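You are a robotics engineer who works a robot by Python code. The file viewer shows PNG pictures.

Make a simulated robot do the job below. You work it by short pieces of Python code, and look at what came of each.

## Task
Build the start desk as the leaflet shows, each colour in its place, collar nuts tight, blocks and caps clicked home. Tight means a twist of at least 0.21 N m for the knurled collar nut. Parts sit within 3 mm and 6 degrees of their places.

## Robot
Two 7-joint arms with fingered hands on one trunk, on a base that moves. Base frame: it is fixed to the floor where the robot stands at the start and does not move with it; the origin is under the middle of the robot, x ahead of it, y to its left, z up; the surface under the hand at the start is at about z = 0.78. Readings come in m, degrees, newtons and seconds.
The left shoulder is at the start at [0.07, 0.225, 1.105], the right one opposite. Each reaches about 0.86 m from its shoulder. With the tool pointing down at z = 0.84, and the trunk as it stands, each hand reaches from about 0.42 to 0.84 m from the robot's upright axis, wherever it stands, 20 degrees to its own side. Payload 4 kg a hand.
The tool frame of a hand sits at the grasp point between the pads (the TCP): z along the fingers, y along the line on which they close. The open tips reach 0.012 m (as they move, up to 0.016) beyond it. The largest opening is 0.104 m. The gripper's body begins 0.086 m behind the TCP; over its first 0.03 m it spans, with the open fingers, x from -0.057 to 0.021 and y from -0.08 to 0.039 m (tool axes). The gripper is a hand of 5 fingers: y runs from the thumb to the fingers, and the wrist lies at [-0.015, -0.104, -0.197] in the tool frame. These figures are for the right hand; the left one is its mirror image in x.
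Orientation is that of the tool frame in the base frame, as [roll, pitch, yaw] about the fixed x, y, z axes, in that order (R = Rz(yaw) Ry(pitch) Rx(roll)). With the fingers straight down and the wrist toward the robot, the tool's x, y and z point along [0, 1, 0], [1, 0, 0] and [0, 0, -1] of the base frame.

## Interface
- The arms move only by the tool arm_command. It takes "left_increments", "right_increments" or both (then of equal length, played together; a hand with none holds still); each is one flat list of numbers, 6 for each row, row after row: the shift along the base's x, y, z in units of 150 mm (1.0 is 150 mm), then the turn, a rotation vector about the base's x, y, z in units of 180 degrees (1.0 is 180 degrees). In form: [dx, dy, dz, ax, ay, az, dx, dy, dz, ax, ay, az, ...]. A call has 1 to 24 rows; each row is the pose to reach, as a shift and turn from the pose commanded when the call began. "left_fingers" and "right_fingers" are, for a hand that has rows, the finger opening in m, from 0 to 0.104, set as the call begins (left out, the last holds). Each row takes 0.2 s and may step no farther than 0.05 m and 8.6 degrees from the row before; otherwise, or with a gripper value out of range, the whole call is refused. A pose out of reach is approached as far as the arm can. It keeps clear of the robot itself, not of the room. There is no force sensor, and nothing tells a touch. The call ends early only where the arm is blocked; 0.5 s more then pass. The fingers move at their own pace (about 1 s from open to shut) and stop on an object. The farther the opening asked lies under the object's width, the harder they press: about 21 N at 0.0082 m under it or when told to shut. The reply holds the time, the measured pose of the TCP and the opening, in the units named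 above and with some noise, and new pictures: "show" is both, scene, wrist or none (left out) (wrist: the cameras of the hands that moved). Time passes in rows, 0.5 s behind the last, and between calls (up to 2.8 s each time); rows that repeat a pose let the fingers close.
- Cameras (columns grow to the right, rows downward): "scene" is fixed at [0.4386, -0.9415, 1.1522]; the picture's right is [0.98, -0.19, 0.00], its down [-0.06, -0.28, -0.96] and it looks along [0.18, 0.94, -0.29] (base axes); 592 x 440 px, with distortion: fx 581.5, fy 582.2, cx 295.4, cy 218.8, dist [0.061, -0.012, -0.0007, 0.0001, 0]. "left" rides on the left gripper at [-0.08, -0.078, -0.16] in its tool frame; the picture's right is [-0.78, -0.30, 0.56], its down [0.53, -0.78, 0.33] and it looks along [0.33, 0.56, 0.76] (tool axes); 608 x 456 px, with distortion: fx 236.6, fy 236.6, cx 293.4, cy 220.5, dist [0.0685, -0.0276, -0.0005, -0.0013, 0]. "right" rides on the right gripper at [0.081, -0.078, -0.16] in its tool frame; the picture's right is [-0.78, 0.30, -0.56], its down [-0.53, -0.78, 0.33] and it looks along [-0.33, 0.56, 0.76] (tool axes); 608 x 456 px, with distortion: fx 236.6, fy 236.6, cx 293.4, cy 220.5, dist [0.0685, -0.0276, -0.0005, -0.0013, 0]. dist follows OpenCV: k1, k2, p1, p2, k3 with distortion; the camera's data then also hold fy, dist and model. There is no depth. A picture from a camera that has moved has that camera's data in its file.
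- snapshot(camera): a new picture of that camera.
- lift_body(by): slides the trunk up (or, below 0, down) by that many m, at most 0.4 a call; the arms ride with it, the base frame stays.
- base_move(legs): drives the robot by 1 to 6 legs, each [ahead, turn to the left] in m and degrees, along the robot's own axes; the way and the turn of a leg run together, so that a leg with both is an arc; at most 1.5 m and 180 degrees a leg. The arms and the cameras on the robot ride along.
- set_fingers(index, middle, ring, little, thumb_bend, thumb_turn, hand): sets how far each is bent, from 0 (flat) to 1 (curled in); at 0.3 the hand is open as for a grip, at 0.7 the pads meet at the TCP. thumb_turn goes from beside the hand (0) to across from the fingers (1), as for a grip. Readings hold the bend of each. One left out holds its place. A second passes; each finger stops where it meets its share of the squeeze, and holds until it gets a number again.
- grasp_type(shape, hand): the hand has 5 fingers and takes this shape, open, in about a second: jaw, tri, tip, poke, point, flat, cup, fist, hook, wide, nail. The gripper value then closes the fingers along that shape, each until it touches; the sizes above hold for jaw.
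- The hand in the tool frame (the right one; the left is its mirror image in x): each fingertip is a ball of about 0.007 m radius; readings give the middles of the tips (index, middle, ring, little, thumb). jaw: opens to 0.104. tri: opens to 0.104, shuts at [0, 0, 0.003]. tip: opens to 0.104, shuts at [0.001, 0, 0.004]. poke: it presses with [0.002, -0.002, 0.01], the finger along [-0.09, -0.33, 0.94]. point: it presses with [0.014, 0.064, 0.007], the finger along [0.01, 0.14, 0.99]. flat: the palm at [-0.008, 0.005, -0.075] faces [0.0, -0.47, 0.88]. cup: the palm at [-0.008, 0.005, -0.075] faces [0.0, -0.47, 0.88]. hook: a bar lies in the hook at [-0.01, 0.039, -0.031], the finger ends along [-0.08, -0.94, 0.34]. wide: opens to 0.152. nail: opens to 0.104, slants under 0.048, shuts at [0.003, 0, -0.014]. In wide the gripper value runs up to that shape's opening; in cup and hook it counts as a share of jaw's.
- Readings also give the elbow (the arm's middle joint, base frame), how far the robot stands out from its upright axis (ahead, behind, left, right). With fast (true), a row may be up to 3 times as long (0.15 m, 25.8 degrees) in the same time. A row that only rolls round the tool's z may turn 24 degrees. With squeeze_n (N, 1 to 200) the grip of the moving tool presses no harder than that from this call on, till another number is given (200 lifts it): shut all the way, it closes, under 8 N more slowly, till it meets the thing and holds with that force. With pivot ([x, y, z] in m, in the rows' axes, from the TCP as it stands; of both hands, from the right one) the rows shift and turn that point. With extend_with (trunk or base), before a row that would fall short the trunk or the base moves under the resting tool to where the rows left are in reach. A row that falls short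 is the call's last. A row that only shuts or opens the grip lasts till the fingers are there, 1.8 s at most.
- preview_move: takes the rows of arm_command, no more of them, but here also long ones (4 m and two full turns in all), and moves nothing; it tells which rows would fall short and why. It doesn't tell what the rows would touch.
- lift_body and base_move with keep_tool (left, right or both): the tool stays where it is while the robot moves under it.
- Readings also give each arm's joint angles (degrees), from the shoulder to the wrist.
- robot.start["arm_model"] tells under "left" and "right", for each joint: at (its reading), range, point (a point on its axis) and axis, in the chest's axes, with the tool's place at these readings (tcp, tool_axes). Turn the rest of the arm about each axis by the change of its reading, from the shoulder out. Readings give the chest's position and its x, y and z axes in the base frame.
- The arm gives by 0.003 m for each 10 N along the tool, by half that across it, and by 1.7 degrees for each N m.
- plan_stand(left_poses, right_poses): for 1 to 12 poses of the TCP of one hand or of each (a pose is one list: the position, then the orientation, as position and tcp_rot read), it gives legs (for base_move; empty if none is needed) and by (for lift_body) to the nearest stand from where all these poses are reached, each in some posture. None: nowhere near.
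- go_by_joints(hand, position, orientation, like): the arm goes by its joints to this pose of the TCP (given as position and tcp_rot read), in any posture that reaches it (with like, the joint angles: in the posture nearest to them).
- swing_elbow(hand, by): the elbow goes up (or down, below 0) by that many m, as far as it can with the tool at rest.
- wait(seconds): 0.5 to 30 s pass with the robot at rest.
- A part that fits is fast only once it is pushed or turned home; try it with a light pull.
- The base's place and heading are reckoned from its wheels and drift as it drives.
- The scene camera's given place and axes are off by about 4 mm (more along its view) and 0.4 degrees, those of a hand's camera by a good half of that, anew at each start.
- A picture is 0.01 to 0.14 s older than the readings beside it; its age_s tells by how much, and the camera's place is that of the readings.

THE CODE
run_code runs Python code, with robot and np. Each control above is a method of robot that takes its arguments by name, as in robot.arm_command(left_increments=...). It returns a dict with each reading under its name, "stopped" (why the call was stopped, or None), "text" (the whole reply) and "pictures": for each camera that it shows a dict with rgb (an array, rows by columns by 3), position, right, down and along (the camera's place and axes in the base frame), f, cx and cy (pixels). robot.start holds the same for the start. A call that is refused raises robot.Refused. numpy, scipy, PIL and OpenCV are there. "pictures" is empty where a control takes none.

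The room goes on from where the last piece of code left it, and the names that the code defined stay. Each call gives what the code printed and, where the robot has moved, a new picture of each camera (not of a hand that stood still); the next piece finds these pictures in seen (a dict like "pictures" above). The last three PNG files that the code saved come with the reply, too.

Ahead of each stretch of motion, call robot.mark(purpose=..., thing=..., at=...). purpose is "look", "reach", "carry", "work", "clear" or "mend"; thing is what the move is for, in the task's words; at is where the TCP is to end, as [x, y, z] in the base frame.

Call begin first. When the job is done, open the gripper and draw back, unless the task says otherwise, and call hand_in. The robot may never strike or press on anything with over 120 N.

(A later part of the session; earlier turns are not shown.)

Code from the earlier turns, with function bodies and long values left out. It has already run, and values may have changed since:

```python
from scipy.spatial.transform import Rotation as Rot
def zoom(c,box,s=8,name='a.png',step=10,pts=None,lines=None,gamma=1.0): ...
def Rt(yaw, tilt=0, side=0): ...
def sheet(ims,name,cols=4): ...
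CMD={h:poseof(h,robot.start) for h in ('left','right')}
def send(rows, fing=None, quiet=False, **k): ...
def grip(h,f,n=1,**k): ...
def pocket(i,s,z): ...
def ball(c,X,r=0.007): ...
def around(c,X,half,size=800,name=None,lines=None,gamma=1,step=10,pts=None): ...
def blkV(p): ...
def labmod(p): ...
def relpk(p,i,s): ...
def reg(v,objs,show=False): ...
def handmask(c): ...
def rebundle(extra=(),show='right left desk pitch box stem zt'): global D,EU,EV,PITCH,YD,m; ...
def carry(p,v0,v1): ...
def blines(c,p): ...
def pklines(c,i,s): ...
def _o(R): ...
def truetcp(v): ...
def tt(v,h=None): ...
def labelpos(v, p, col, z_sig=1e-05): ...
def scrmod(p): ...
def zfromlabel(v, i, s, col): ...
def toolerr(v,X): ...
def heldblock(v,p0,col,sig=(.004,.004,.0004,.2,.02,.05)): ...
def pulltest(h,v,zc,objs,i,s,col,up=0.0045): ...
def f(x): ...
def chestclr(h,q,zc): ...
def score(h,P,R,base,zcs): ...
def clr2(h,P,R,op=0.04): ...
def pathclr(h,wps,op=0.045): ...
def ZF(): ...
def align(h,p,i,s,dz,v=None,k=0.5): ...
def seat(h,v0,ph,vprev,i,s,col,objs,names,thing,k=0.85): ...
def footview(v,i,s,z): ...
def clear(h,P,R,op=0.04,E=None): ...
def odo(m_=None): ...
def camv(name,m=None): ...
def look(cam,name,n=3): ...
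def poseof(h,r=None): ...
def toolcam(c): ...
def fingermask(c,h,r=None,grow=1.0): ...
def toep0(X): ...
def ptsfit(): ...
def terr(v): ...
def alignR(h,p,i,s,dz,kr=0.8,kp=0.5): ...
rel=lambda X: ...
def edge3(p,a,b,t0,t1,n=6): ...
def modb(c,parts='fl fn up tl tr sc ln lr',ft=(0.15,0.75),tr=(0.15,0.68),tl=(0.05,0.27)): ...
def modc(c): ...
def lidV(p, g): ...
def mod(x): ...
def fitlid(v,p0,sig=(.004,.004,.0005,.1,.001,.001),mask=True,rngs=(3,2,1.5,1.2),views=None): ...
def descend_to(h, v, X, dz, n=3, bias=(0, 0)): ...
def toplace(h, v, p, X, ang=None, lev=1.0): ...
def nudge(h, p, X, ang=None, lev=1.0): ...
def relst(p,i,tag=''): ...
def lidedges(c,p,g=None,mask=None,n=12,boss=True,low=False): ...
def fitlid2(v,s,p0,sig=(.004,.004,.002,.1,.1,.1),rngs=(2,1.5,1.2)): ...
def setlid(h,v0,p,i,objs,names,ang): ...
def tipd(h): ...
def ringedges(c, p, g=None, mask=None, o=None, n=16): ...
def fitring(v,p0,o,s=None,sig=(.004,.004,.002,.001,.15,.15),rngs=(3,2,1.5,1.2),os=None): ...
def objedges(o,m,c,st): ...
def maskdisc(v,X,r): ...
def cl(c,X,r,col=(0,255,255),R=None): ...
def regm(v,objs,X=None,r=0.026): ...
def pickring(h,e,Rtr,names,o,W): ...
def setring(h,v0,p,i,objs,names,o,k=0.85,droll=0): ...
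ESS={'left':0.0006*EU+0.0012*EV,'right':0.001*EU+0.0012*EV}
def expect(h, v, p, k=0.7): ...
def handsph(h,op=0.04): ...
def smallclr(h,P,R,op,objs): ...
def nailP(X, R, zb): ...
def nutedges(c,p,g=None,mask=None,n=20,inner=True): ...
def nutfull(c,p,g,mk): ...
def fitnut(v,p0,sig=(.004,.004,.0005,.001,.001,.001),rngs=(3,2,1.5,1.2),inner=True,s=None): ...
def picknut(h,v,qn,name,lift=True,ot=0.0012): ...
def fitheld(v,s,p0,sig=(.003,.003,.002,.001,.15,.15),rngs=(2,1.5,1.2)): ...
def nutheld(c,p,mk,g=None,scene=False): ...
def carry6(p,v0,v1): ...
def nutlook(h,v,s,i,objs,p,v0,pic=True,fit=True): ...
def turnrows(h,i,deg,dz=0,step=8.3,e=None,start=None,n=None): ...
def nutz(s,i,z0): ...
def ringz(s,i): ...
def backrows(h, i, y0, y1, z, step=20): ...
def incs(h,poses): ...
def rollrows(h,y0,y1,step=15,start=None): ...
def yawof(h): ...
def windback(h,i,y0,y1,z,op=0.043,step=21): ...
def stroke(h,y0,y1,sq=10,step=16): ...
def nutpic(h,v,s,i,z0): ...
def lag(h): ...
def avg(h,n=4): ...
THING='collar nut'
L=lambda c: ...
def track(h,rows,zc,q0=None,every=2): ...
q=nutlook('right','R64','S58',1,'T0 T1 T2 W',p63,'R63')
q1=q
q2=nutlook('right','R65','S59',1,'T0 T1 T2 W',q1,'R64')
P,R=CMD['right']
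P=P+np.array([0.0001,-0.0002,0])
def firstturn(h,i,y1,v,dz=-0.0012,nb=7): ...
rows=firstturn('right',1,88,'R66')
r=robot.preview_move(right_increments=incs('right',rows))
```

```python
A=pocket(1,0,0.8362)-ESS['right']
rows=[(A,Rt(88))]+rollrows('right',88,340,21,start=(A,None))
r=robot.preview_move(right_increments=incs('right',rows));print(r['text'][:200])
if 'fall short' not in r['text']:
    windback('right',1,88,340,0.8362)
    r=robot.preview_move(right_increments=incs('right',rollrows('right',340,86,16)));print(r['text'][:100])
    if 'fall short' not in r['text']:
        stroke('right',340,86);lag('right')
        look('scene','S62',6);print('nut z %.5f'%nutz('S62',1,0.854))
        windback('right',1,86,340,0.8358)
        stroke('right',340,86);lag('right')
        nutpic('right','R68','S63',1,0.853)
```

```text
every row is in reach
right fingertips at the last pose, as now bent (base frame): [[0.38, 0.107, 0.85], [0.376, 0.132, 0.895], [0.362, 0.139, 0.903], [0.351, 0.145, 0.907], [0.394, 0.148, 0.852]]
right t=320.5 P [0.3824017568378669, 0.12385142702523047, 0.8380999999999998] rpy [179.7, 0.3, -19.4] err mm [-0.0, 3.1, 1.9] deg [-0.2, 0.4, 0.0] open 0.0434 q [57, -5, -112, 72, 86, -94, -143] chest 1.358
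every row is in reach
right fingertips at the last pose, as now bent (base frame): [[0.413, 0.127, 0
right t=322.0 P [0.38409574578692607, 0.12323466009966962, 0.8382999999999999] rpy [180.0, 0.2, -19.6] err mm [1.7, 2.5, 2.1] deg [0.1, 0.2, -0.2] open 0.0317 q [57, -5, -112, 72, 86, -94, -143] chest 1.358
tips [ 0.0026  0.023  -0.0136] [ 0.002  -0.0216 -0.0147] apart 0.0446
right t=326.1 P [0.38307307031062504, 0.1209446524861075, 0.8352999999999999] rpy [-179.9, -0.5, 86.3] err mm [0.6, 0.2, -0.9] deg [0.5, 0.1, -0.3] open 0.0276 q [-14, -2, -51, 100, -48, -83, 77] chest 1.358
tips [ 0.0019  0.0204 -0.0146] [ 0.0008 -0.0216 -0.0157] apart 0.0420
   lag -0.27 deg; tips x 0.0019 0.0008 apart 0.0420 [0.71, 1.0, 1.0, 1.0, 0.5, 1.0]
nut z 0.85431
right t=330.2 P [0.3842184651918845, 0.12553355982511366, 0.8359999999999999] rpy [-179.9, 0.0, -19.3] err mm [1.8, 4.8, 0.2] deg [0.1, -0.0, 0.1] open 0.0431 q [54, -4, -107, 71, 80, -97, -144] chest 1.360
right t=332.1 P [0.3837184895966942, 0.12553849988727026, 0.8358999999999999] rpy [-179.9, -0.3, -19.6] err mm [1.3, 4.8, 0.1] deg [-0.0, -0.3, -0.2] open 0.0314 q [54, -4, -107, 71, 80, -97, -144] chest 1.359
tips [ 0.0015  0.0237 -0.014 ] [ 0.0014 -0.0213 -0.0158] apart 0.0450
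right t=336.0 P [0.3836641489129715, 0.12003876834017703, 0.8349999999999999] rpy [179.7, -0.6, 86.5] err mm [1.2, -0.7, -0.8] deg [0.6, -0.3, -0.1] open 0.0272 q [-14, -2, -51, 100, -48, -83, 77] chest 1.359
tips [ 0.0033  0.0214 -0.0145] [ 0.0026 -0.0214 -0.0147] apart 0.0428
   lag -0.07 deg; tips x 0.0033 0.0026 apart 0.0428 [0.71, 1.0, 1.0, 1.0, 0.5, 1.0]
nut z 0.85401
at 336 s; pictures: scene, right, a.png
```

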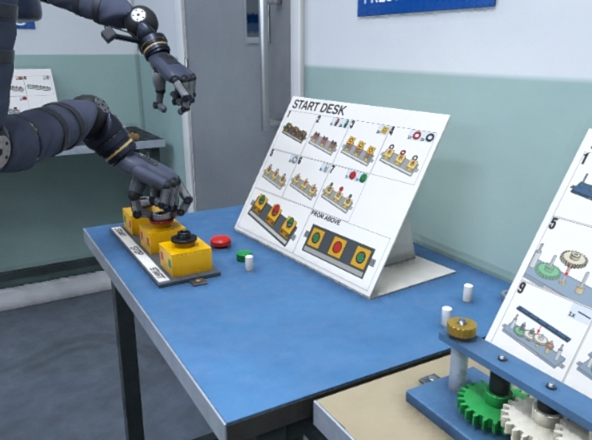

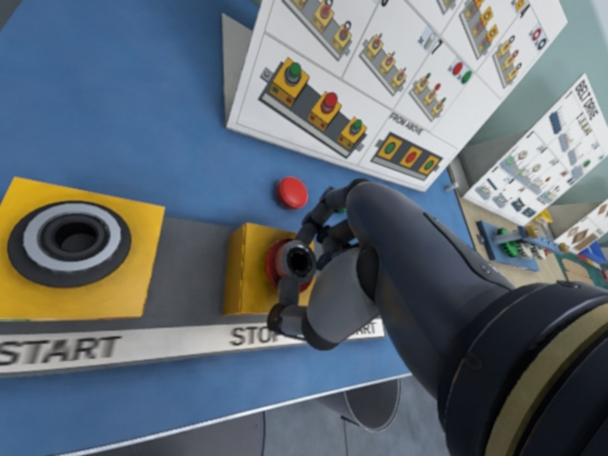

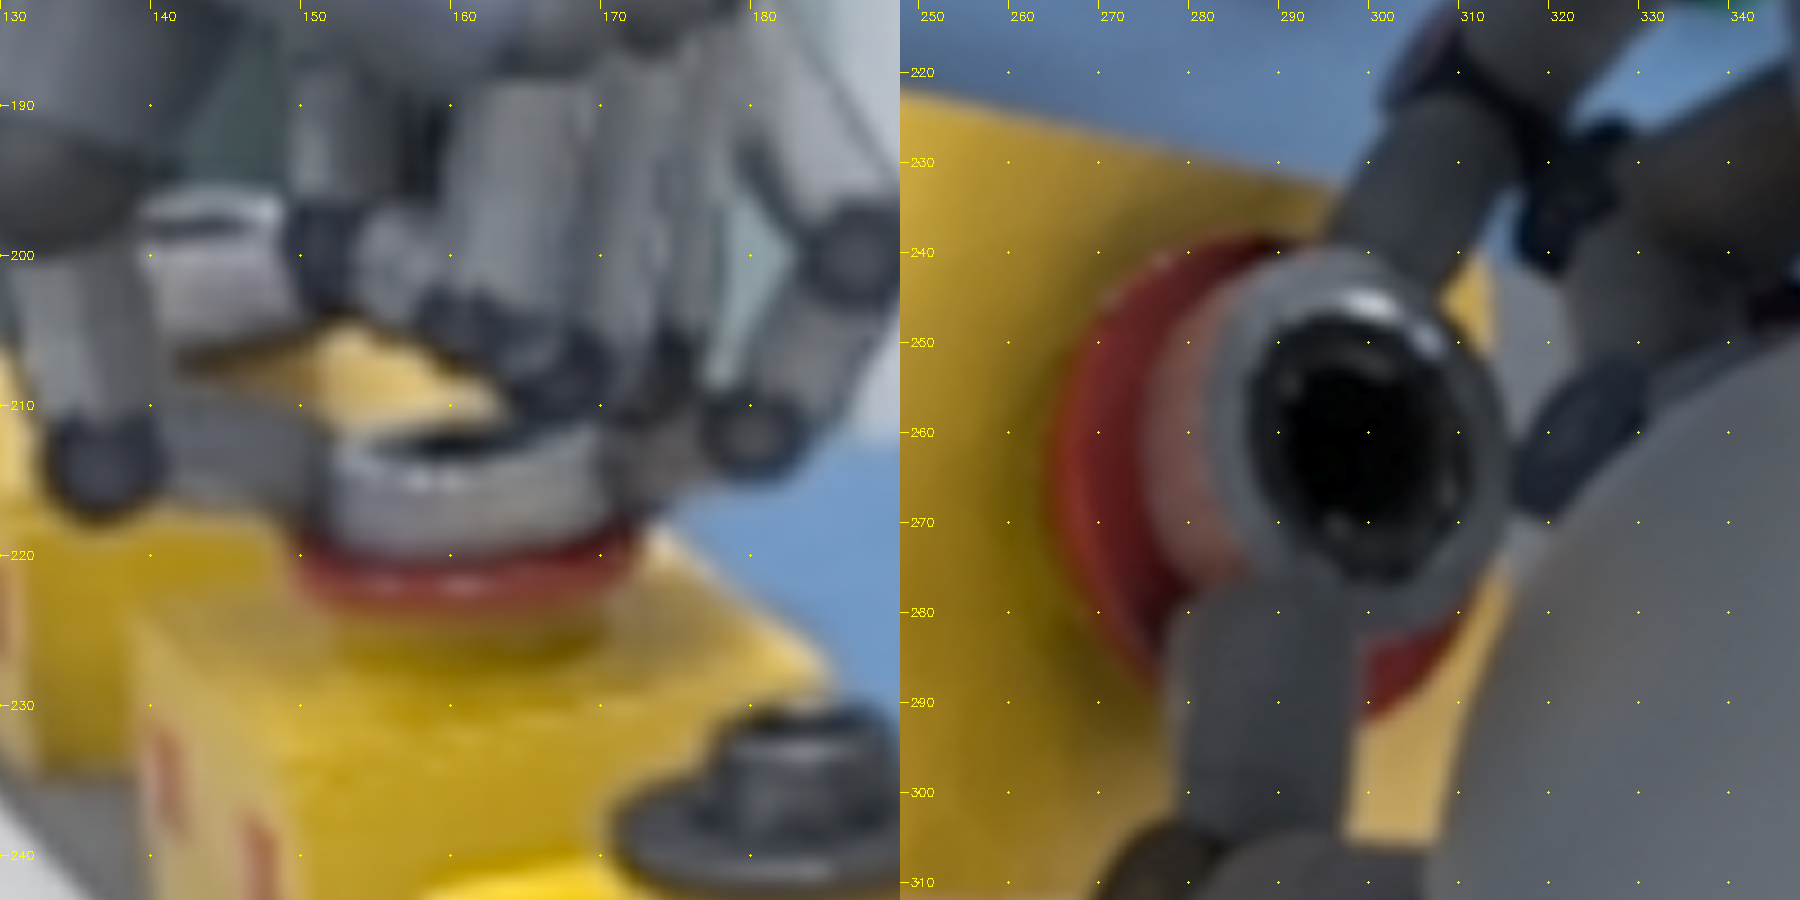

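```python
windback('right',1,86,340,0.8356)
stroke('right',340,86);lag('right')
look('scene','S64',6);look('right','R69',3);print('nut z %.5f'%nutz('S64',1,0.8525))
k=pocket(1,0,0.85)
sheet([around(camv(s),k,16,size=600,gamma=0.7) for s in ['S61','S63','S64']]+[around(camv(s),k,35,size=600,gamma=0.7) for s in ['R67','R68','R69']],'a.png',3)
```

```text
right t=340.1 P [0.383886863436968, 0.12233668005318975, 0.8360999999999998] rpy [-179.9, -0.1, -19.2] err mm [1.4, 1.6, 0.5] deg [0.1, -0.1, 0.2] open 0.0436 q [54, -4, -108, 72, 81, -97, -144] chest 1.359
right t=341.8 P [0.38367995711187264, 0.12163869024478598, 0.8366999999999999] rpy [-179.9, -0.3, -19.4] err mm [1.2, 0.9, 1.1] deg [-0.0, -0.3, 0.0] open 0.027 q [54, -4, -108, 72, 81, -97, -143] chest 1.359
tips [ 0.0019  0.0213 -0.0131] [ 0.0022 -0.0216 -0.0159] apart 0.0429
right t=345.6 P [0.38417400463247503, 0.12103377946840102, 0.8354999999999999] rpy [179.7, -0.2, 86.3] err mm [1.7, 0.3, -0.1] deg [0.2, -0.3, -0.3] open 0.0268 q [-14, -2, -51, 100, -48, -84, 77] chest 1.359
tips [ 0.0019  0.0203 -0.0128] [ 0.0011 -0.0233 -0.0147] apart 0.0436
   lag -0.27 deg; tips x 0.0019 0.0011 apart 0.0436 [0.71, 1.0, 1.0, 1.0, 0.5, 1.0]
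nut z 0.85307
at 346 s; pictures: scene, a.png
```

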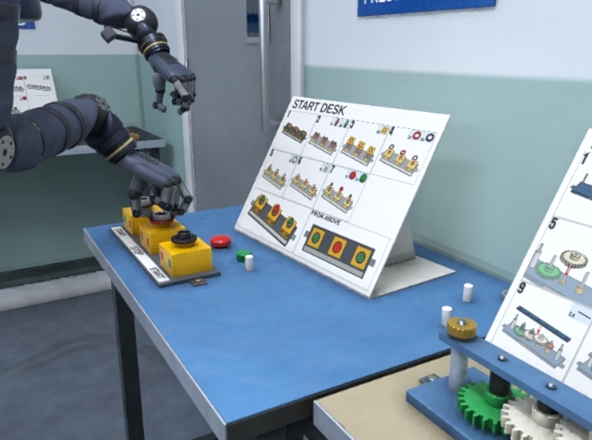

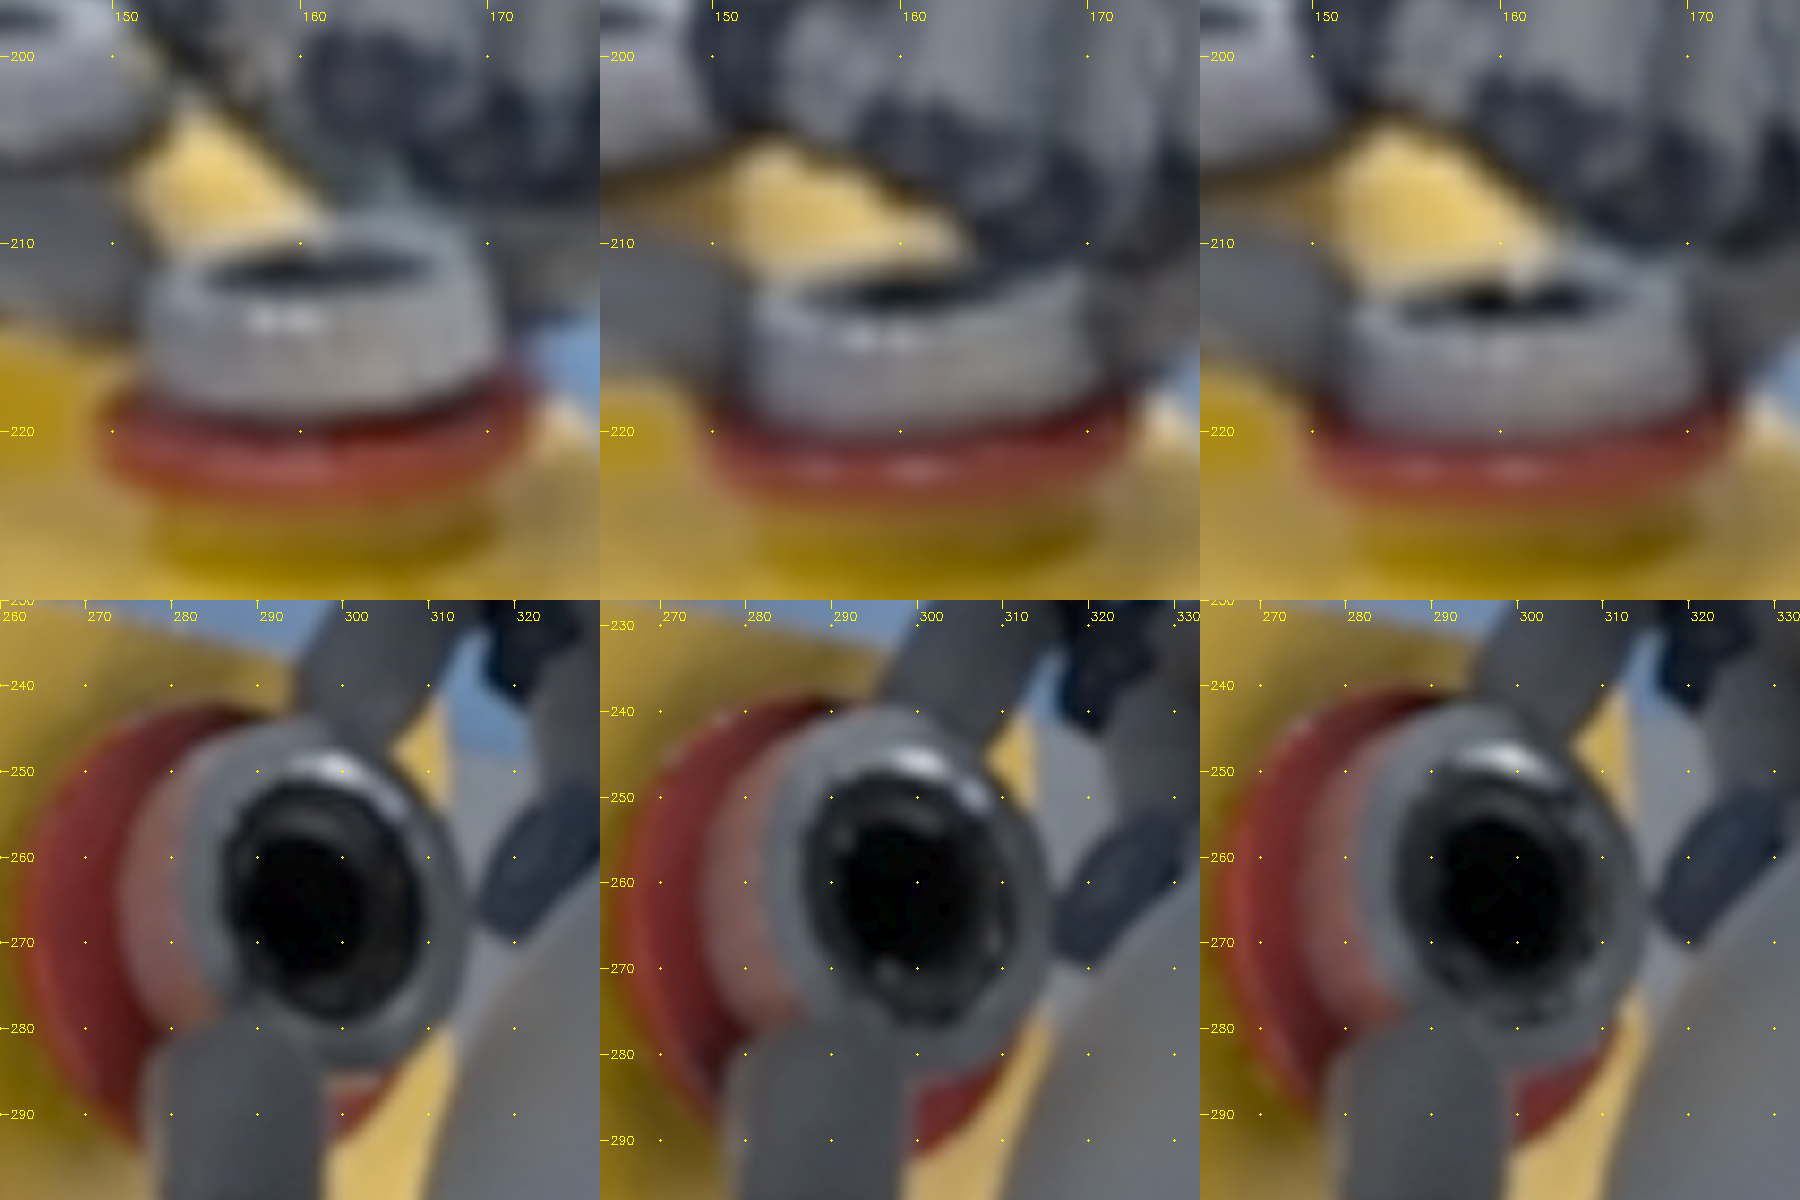

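```python
PX={'right':0.0018,'left':-0.0018}
def onaxis(h,i,y,z,e=None):
    R=Rt(y);return pocket(i,0,z)-(ESS[h] if e is None else e)-R@[PX[h],-0.0005,0],R
def arcrows(h,i,y0,y1,z,e=None,step=8.2):
    n=int(np.ceil(abs(y1-y0)/step+0.7));w=np.ones(n);w[0]=0.7;w[-1]=0.6
    return [onaxis(h,i,y0+(y1-y0)*t,z,e) for t in np.cumsum(w)/w.sum()]
eR=np.array([0.0012,0.0018,0])
A,R=onaxis('right',1,340,0.8353,eR)
robot.mark(purpose='work',thing=THING,at=A.tolist())
send({'right':[(A,Rt(86))]+rollrows('right',86,340,21,start=(A,None))},{'right':0.043})
look('right','R70',3);regm('R70','T1 T2 W',pocket(1,0,0.852),0.022);tt('R70');e,_=toolerr('R70',pocket(1,0,0.852))
if abs(e[0]-0.0018)<0.002:
    grip('right',0.0,squeeze_n=20);lag('right')
    send({'right':arcrows('right',1,340,195,0.8353,eR)});lag('right')
    look('right','R71',3);regm('R71','T0 T1 W',pocket(1,0,0.852),0.022);tt('R71');e,_=toolerr('R71',pocket(1,0,0.852))
    sheet([around(camv(s),k,40,size=900,gamma=0.7) for s in ['R70','R71']],'a.png',2)
```

```text
right t=348.8 P [0.3813027985408796, 0.12396229028101306, 0.8364999999999999] rpy [-179.7, 0.0, -19.8] err mm [1.4, 3.5, 1.2] deg [0.3, -0.1, -0.4] open 0.0425 q [54, -4, -108, 72, 81, -96, -143] chest 1.359
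R70 jit [0.7, -0.8, 1.8, 0.3, 3.7, 1.9] {'T1': 0.21, 'T2': 0.17, 'W': 0.16}
R70 true TCP [0.3799, 0.1242, 0.8375] minus cmd uvz mm [1.2, 3.5, 2.2] rot [0.12, -0.02, -0.41]
target in tool mm [  3.6   0.8 -14.5]
right t=350.1 P [0.3813018105284483, 0.12386229516197501, 0.8362999999999999] rpy [-179.8, -0.2, -19.1] err mm [1.4, 3.4, 1.0] deg [0.1, -0.3, 0.3] open 0.0293 q [54, -4, -108, 72, 81, -97, -143] chest 1.359
   lag 0.33 deg; tips x 0.0019 0.0018 apart 0.0416 [0.71, 0.94, 0.96, 0.97, 0.5, 1.0]
right t=354.4 P [0.386191691237, 0.12281393136245963, 0.8360999999999998] rpy [-179.9, -0.2, -164.6] err mm [2.8, 1.5, 0.8] deg [-0.1, 0.2, -0.2] open 0.0263 q [20, 30, -69, 105, 42, -49, -22] chest 1.358
   lag -0.17 deg; tips x 0.0030 0.0012 apart 0.0425 [0.71, 1.0, 1.0, 1.0, 0.5, 1.0]
R71 jit [0.5, -0.6, 0.5, 0.5, 1.4, -0.3] {'T0': 0.22, 'T1': 0.17, 'W': 0.1}
R71 true TCP [0.3862, 0.1238, 0.8367] minus cmd uvz mm [3.5, 1.4, 1.4] rot [-0.15, 0.16, -0.08]
target in tool mm [  3.6  -0.7 -15.3]
at 354 s; pictures: scene, right, a.png
```

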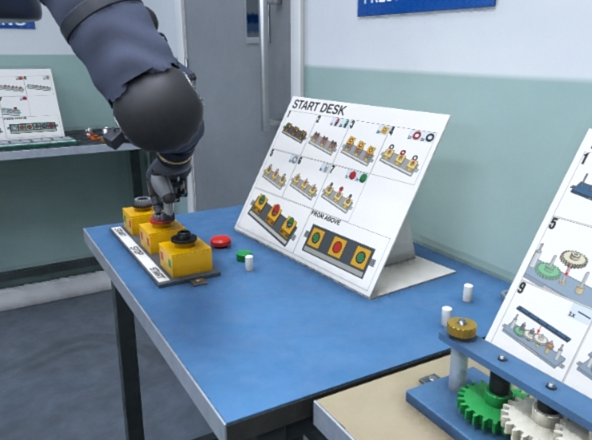

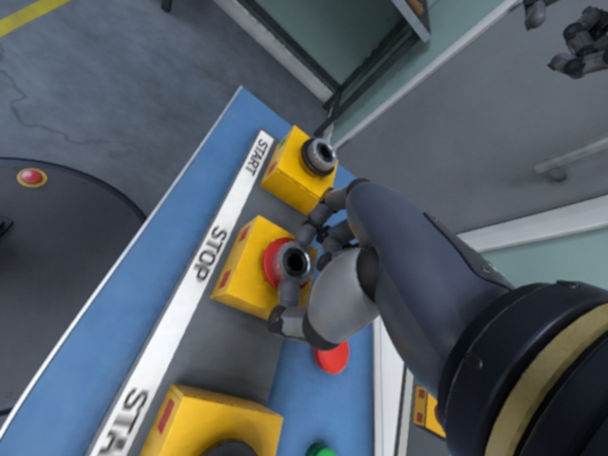

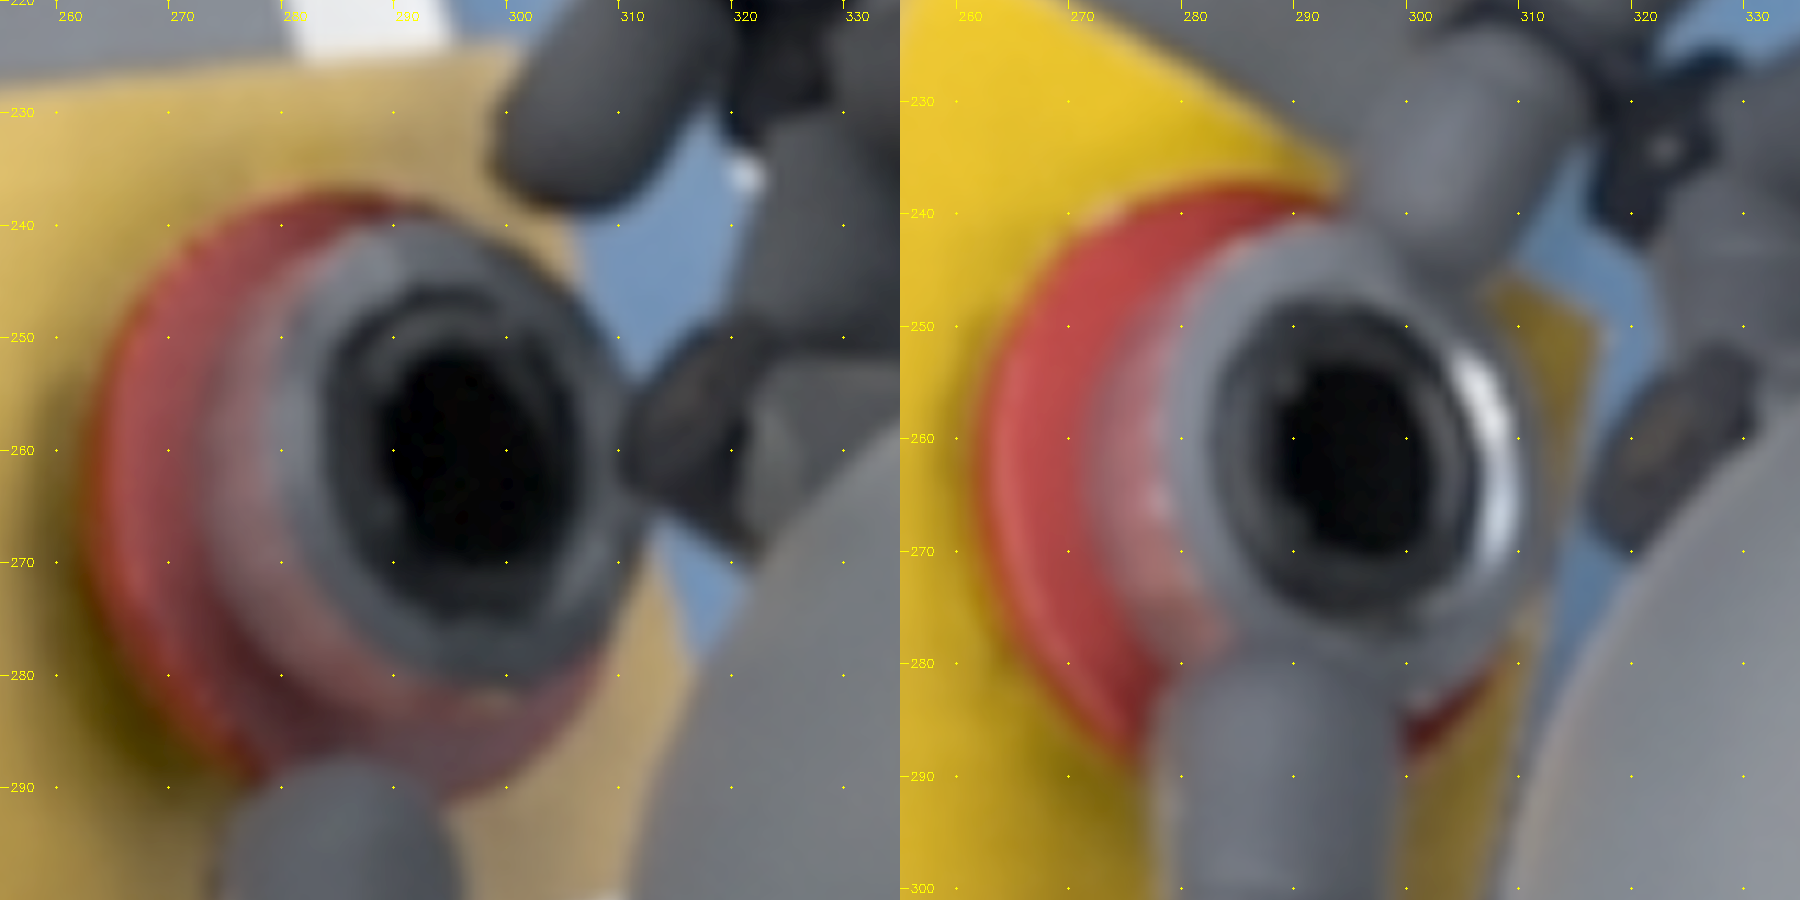

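```python
y=195
while y>105:
    send({'right':arcrows('right',1,y,y-26,0.8353,eR)},quiet=True);y-=26
    P,R=poseof('right');e=CMD['right'][1].T@(P-CMD['right'][0]-eR)
    print(y,'push in tool mm',(e*1e3).round(1));l=lag('right')
    if l>0.28 or abs(e[0])>0.004: break
b=avg('right',1)
look('right','R72',3);regm('R72','T0 T1 W',pocket(1,0,0.852),0.022);tt('R72');e,_=toolerr('R72',pocket(1,0,0.852))
sheet([around(camv(s),k,40,size=900,gamma=0.7) for s in ['R71','R72']],'a.png',2)
```

```text
169 push in tool mm [-0.2 -0.6 -1. ]
   lag 0.23 deg; tips x 0.0015 0.0012 apart 0.0428 [0.71, 1.0, 1.0, 1.0, 0.5, 1.0]
143 push in tool mm [ 0.9  0.  -2.2]
   lag 0.33 deg; tips x 0.0015 -0.0001 apart 0.0420 [0.71, 1.0, 1.0, 1.0, 0.5, 1.0]
right t 357.2 pos [0.5 2.4 2.2] rot [0.12 0.16 0.33] yaw each [0.33] index [ 1.5 20.2] thumb [ -0.1 -21.8]
R72 jit [0.4, -0.5, -0.3, 1.5, 0.8, 0.3] {'T0': 0.13, 'T1': 0.09, 'W': 0.06}
R72 true TCP [0.3853, 0.1214, 0.8374] minus cmd uvz mm [2.2, 1.1, 2.1] rot [0.16, 0.12, 0.31]
target in tool mm [  2.3  -0.7 -14.6]
at 357 s; pictures: scene, right, a.png
```

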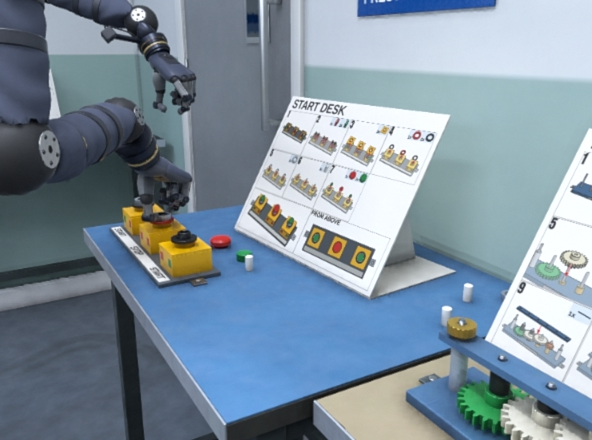

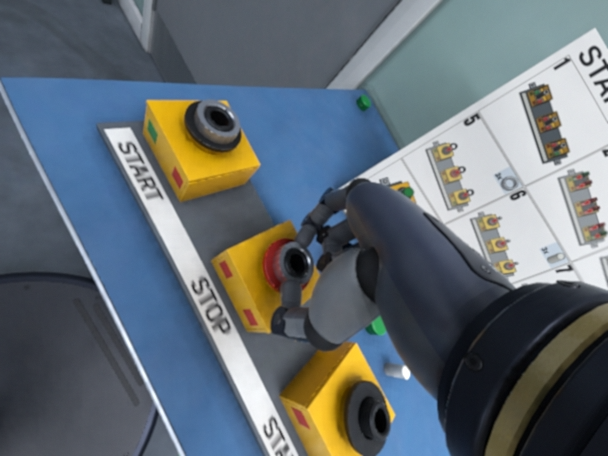

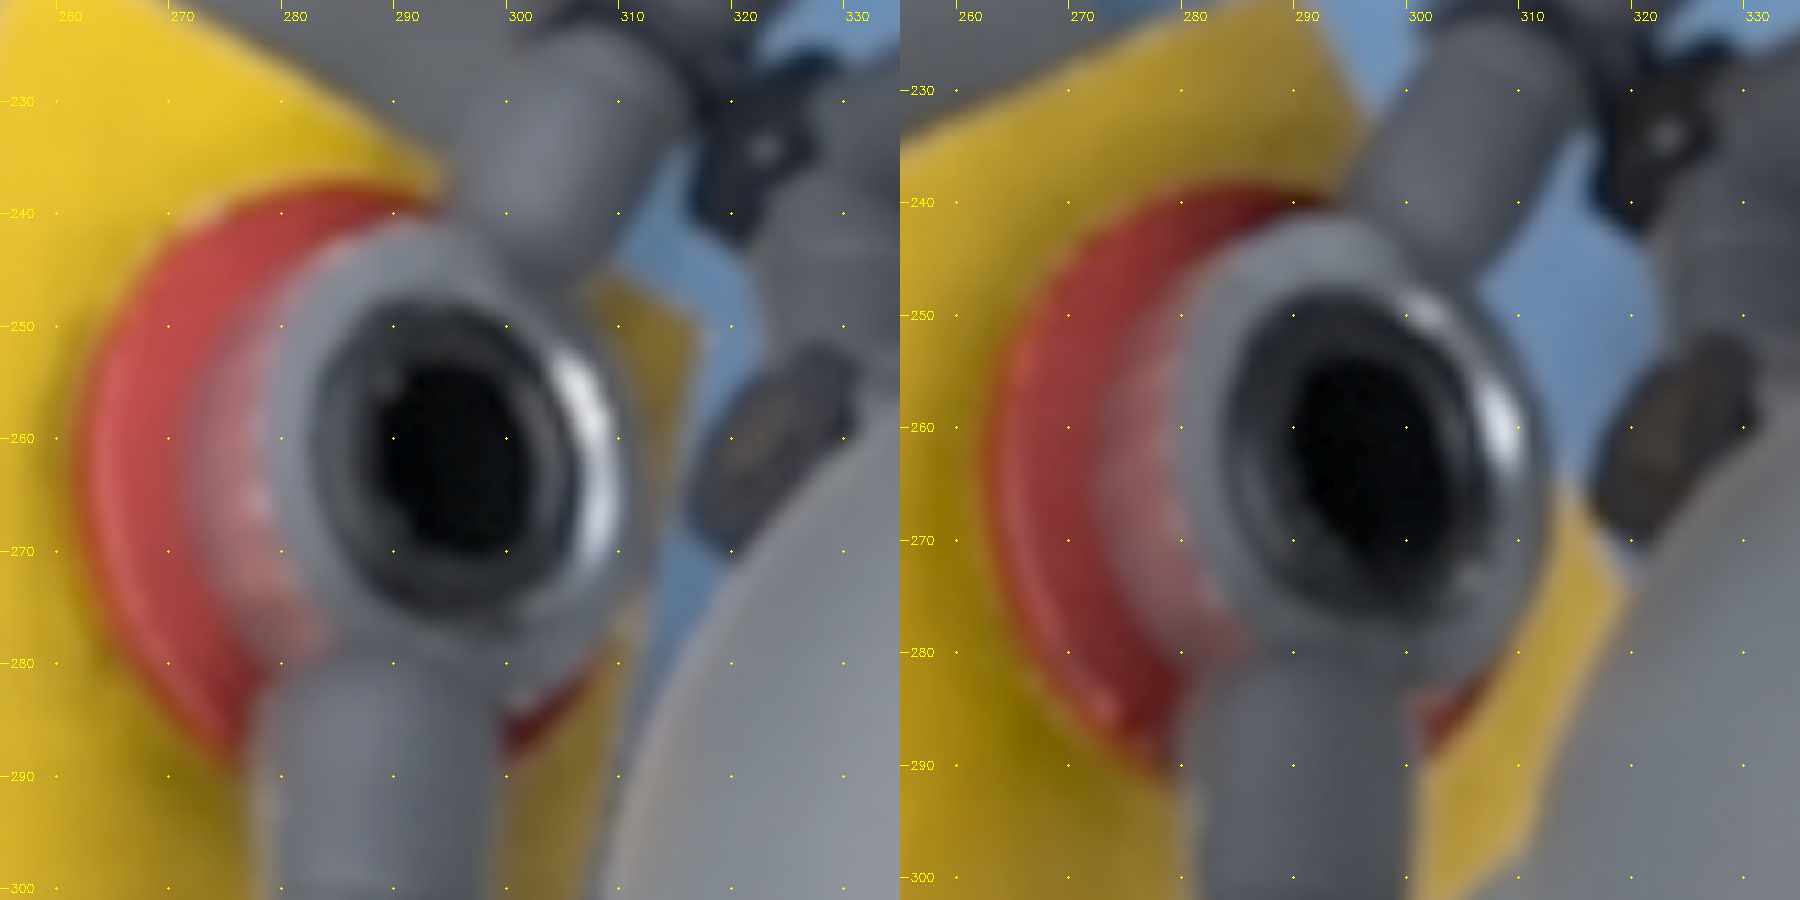

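```python
for j in range(2):
    send({'right':arcrows('right',1,y,y-18,0.8353,eR)},quiet=True);y-=18
    P,R=poseof('right');e=CMD['right'][1].T@(P-CMD['right'][0]-eR)
    print(y,'push in tool mm',(e*1e3).round(1));l=lag('right')
    if l>0.6 or abs(e[0])>0.004: break
b=avg('right',1)
look('right','R73',3);regm('R73','T0 T1 W',pocket(1,0,0.852),0.022);tt('R73');e,_=toolerr('R73',pocket(1,0,0.852))
sheet([around(camv(s),k,40,size=900,gamma=0.7) for s in ['R72','R73']],'a.png',2)
```

```text
125 push in tool mm [-0.2  0.2 -1.3]
   lag 0.23 deg; tips x 0.0032 -0.0015 apart 0.0421 [0.71, 1.0, 1.0, 1.0, 0.5, 1.0]
107 push in tool mm [-2.9  0.3 -0.4]
   lag 0.43 deg; tips x 0.0031 -0.0028 apart 0.0408 [0.71, 1.0, 1.0, 1.0, 0.5, 1.0]
right t 359.7 pos [ 2.2 -0.6  0.4] rot [ 0.28 -0.23  0.23] yaw each [0.23] index [ 2.1 19.8] thumb [ -0.5 -22.4]
R73 jit [0.9, 0.2, -1.1, 0.2, -0.0, 0.4] {'T0': 0.23, 'T1': 0.11, 'W': 0.08}
R73 true TCP [0.3852, 0.1178, 0.8366] minus cmd uvz mm [2.0, -1.7, 1.3] rot [0.27, -0.17, 0.31]
target in tool mm [  4.9  -0.8 -15.3]
at 360 s; pictures: scene, right, a.png
```

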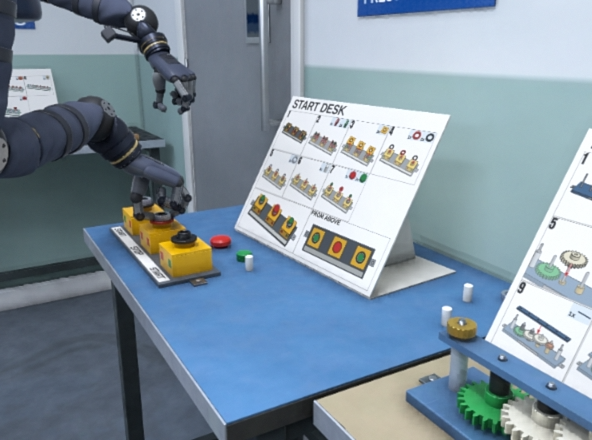

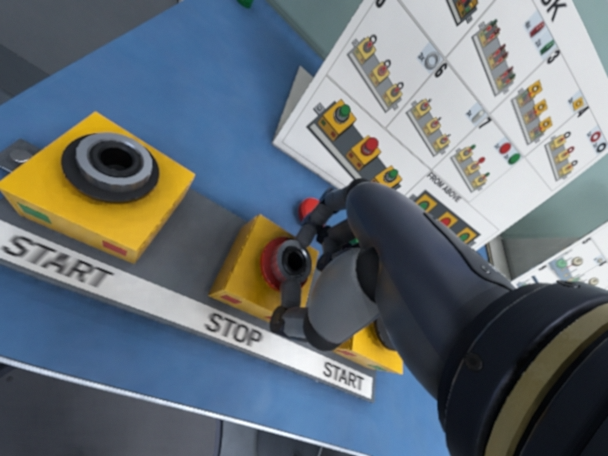

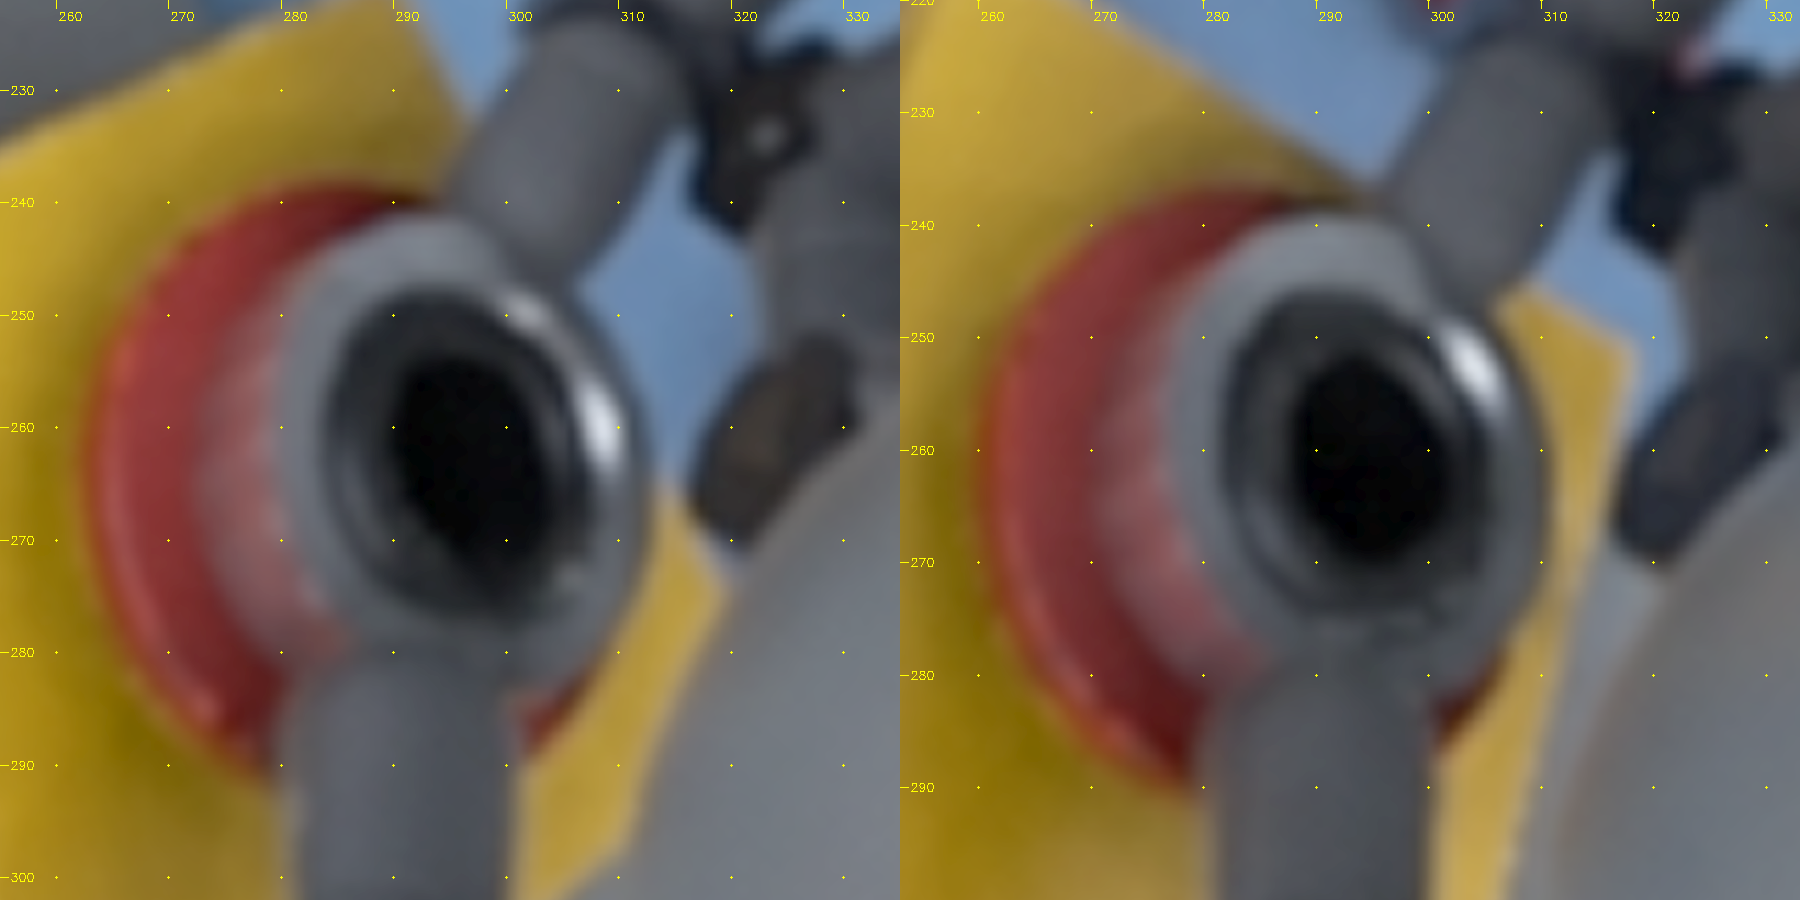

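```python
def vyaw(h,v,objs,i,n=5):
    look(h,v,n);regm(v,objs,pocket(i,0,0.852),0.022);P,R=truetcp(v);return np.degrees(Rot.from_matrix(R@CMD[h][1].T).as_rotvec())[2]
ya=vyaw('right','R73b','T0 T1 W',1)
grip('right',0.043);b2=avg('right',1)
yb=vyaw('right','R74','T0 T1 W',1);tt('R74');toolerr('R74',pocket(1,0,0.851))
print('loaded',ya,'unloaded',yb,'twist %.2f'%((ya-yb)/1.7))
```

```text
R73b jit [0.9, 0.2, -1.1, 0.2, -0.0, 0.4] {'T0': 0.23, 'T1': 0.1, 'W': 0.08}
right t=361.2 P [0.38368193313673526, 0.12183868048286209, 0.8362999999999999] rpy [179.9, -0.2, 107.8] err mm [0.9, 3.1, 1.0] deg [0.2, -0.0, 0.2] open 0.0421 q [-16, 4, -49, 106, -40, -71, 58] chest 1.358
right t 361.7 pos [0.8 3.1 1. ] rot [ 0.22 -0.04  0.23] yaw each [0.23] index [ 1.3 28. ] thumb [  1.1 -29.8]
R74 jit [0.1, -0.6, -0.5, 1.5, -0.2, 1.1] {'T0': 0.3, 'T1': 0.13, 'W': 0.05}
R74 true TCP [0.3842, 0.1221, 0.8369] minus cmd uvz mm [2.4, 2.7, 1.6] rot [0.28, -0.11, 0.14]
target in tool mm [  0.5  -1.1 -14.1]
loaded 0.3088269310568136 unloaded 0.13969902250520466 twist 0.10
at 362 s; pictures: scene, right
```

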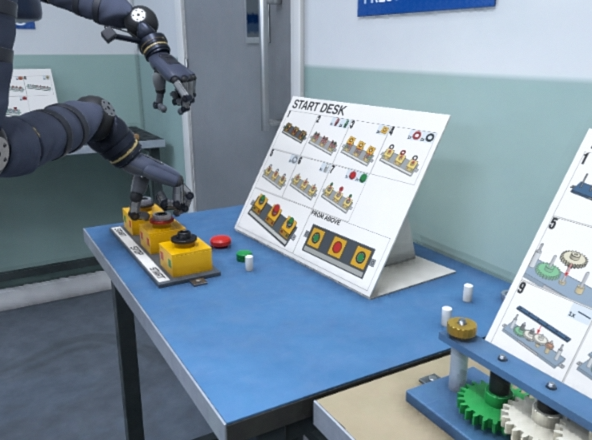

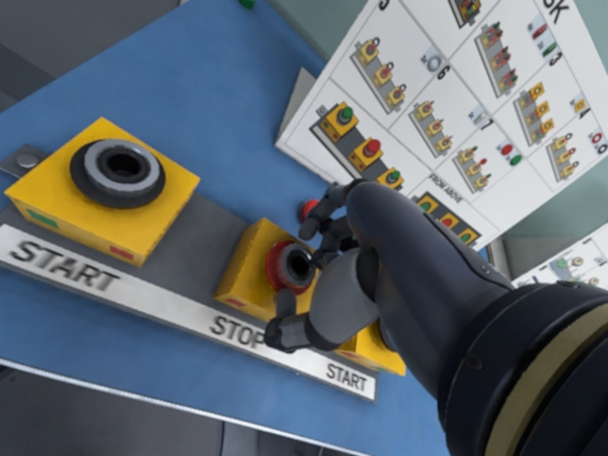

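```python
zz=0.8343
send({'right':[onaxis('right',1,112,zz,eR),onaxis('right',1,119,zz,eR)]})
grip('right',0.0,squeeze_n=200);lag('right');y0=vyaw('right','R75','T0 T1 W',1);toolerr('R75',pocket(1,0,0.851));tt('R75')
y=119;vs=['R75']
for j in range(3):
    send({'right':arcrows('right',1,y,y-10,zz,eR)},quiet=True);y-=10
    l=lag('right');v='R76'+'abc'[j];yv=vyaw('right',v,'T0 T1 W',1);e,_=toolerr(v,pocket(1,0,0.851));vs.append(v);print(y,'vision lag %.2f'%yv)
    if abs(e[0]-0.002)>0.004: break
sheet([zoom(camv(s),(255,222,335,302),600/80,None,gamma=0.7)[:600,:600] for s in vs],'a.png',2)
```

```text
right t=362.5 P [0.3842759757763757, 0.1212327816940458, 0.8343999999999999] rpy [180.0, 0.2, 119.5] err mm [1.2, 2.2, 0.1] deg [-0.2, -0.1, -0.1] open 0.0421 q [-13, 9, -51, 108, -32, -67, 49] chest 1.358
right t=363.6 P [0.3840789495755936, 0.12153474307602262, 0.8343999999999999] rpy [179.9, 0.1, 119.4] err mm [1.0, 2.5, 0.1] deg [-0.0, -0.1, -0.2] open 0.0275 q [-13, 9, -51, 108, -32, -67, 49] chest 1.358
   lag -0.17 deg; tips x 0.0025 0.0022 apart 0.0428 [0.71, 0.94, 0.96, 0.97, 0.5, 1.0]
R75 jit [0.4, 0.7, 0.1, -0.3, 0.2, -0.1] {'T0': 0.13, 'T1': 0.12, 'W': 0.07}
target in tool mm [  0.7  -1.1 -14. ]
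R75 true TCP [0.3844, 0.122, 0.837] minus cmd uvz mm [2.1, 2.5, 2.7] rot [-0.01, -0.15, -0.13]
   lag 0.13 deg; tips x 0.0029 -0.0020 apart 0.0426 [0.71, 0.99, 1.0, 1.0, 0.5, 1.0]
R76a jit [-0.2, 0.2, 1.0, 0.6, 0.0, 0.9] {'T0': 0.26, 'T1': 0.14, 'W': 0.06}
target in tool mm [ -0.6  -1.3 -13.8]
109 vision lag 0.22
   lag 1.03 deg; tips x 0.0029 -0.0036 apart 0.0425 [0.71, 1.0, 1.0, 1.0, 0.5, 1.0]
R76b jit [0.9, -0.3, 0.1, 2.1, 1.8, -3.0] {'T0': 0.96, 'T1': 0.17, 'W': 0.45}
target in tool mm [ -1.1  -1.2 -13.9]
99 vision lag 1.17
   lag 0.83 deg; tips x 0.0029 -0.0019 apart 0.0425 [0.71, 1.0, 1.0, 1.0, 0.5, 1.0]
R76c jit [0.3, -0.2, 0.6, 1.1, 1.2, -0.2] {'T0': 0.28, 'T1': 0.21, 'W': 0.08}
target in tool mm [ -0.2  -1.4 -14. ]
89 vision lag 0.93
at 366 s; pictures: scene, right, a.png
```

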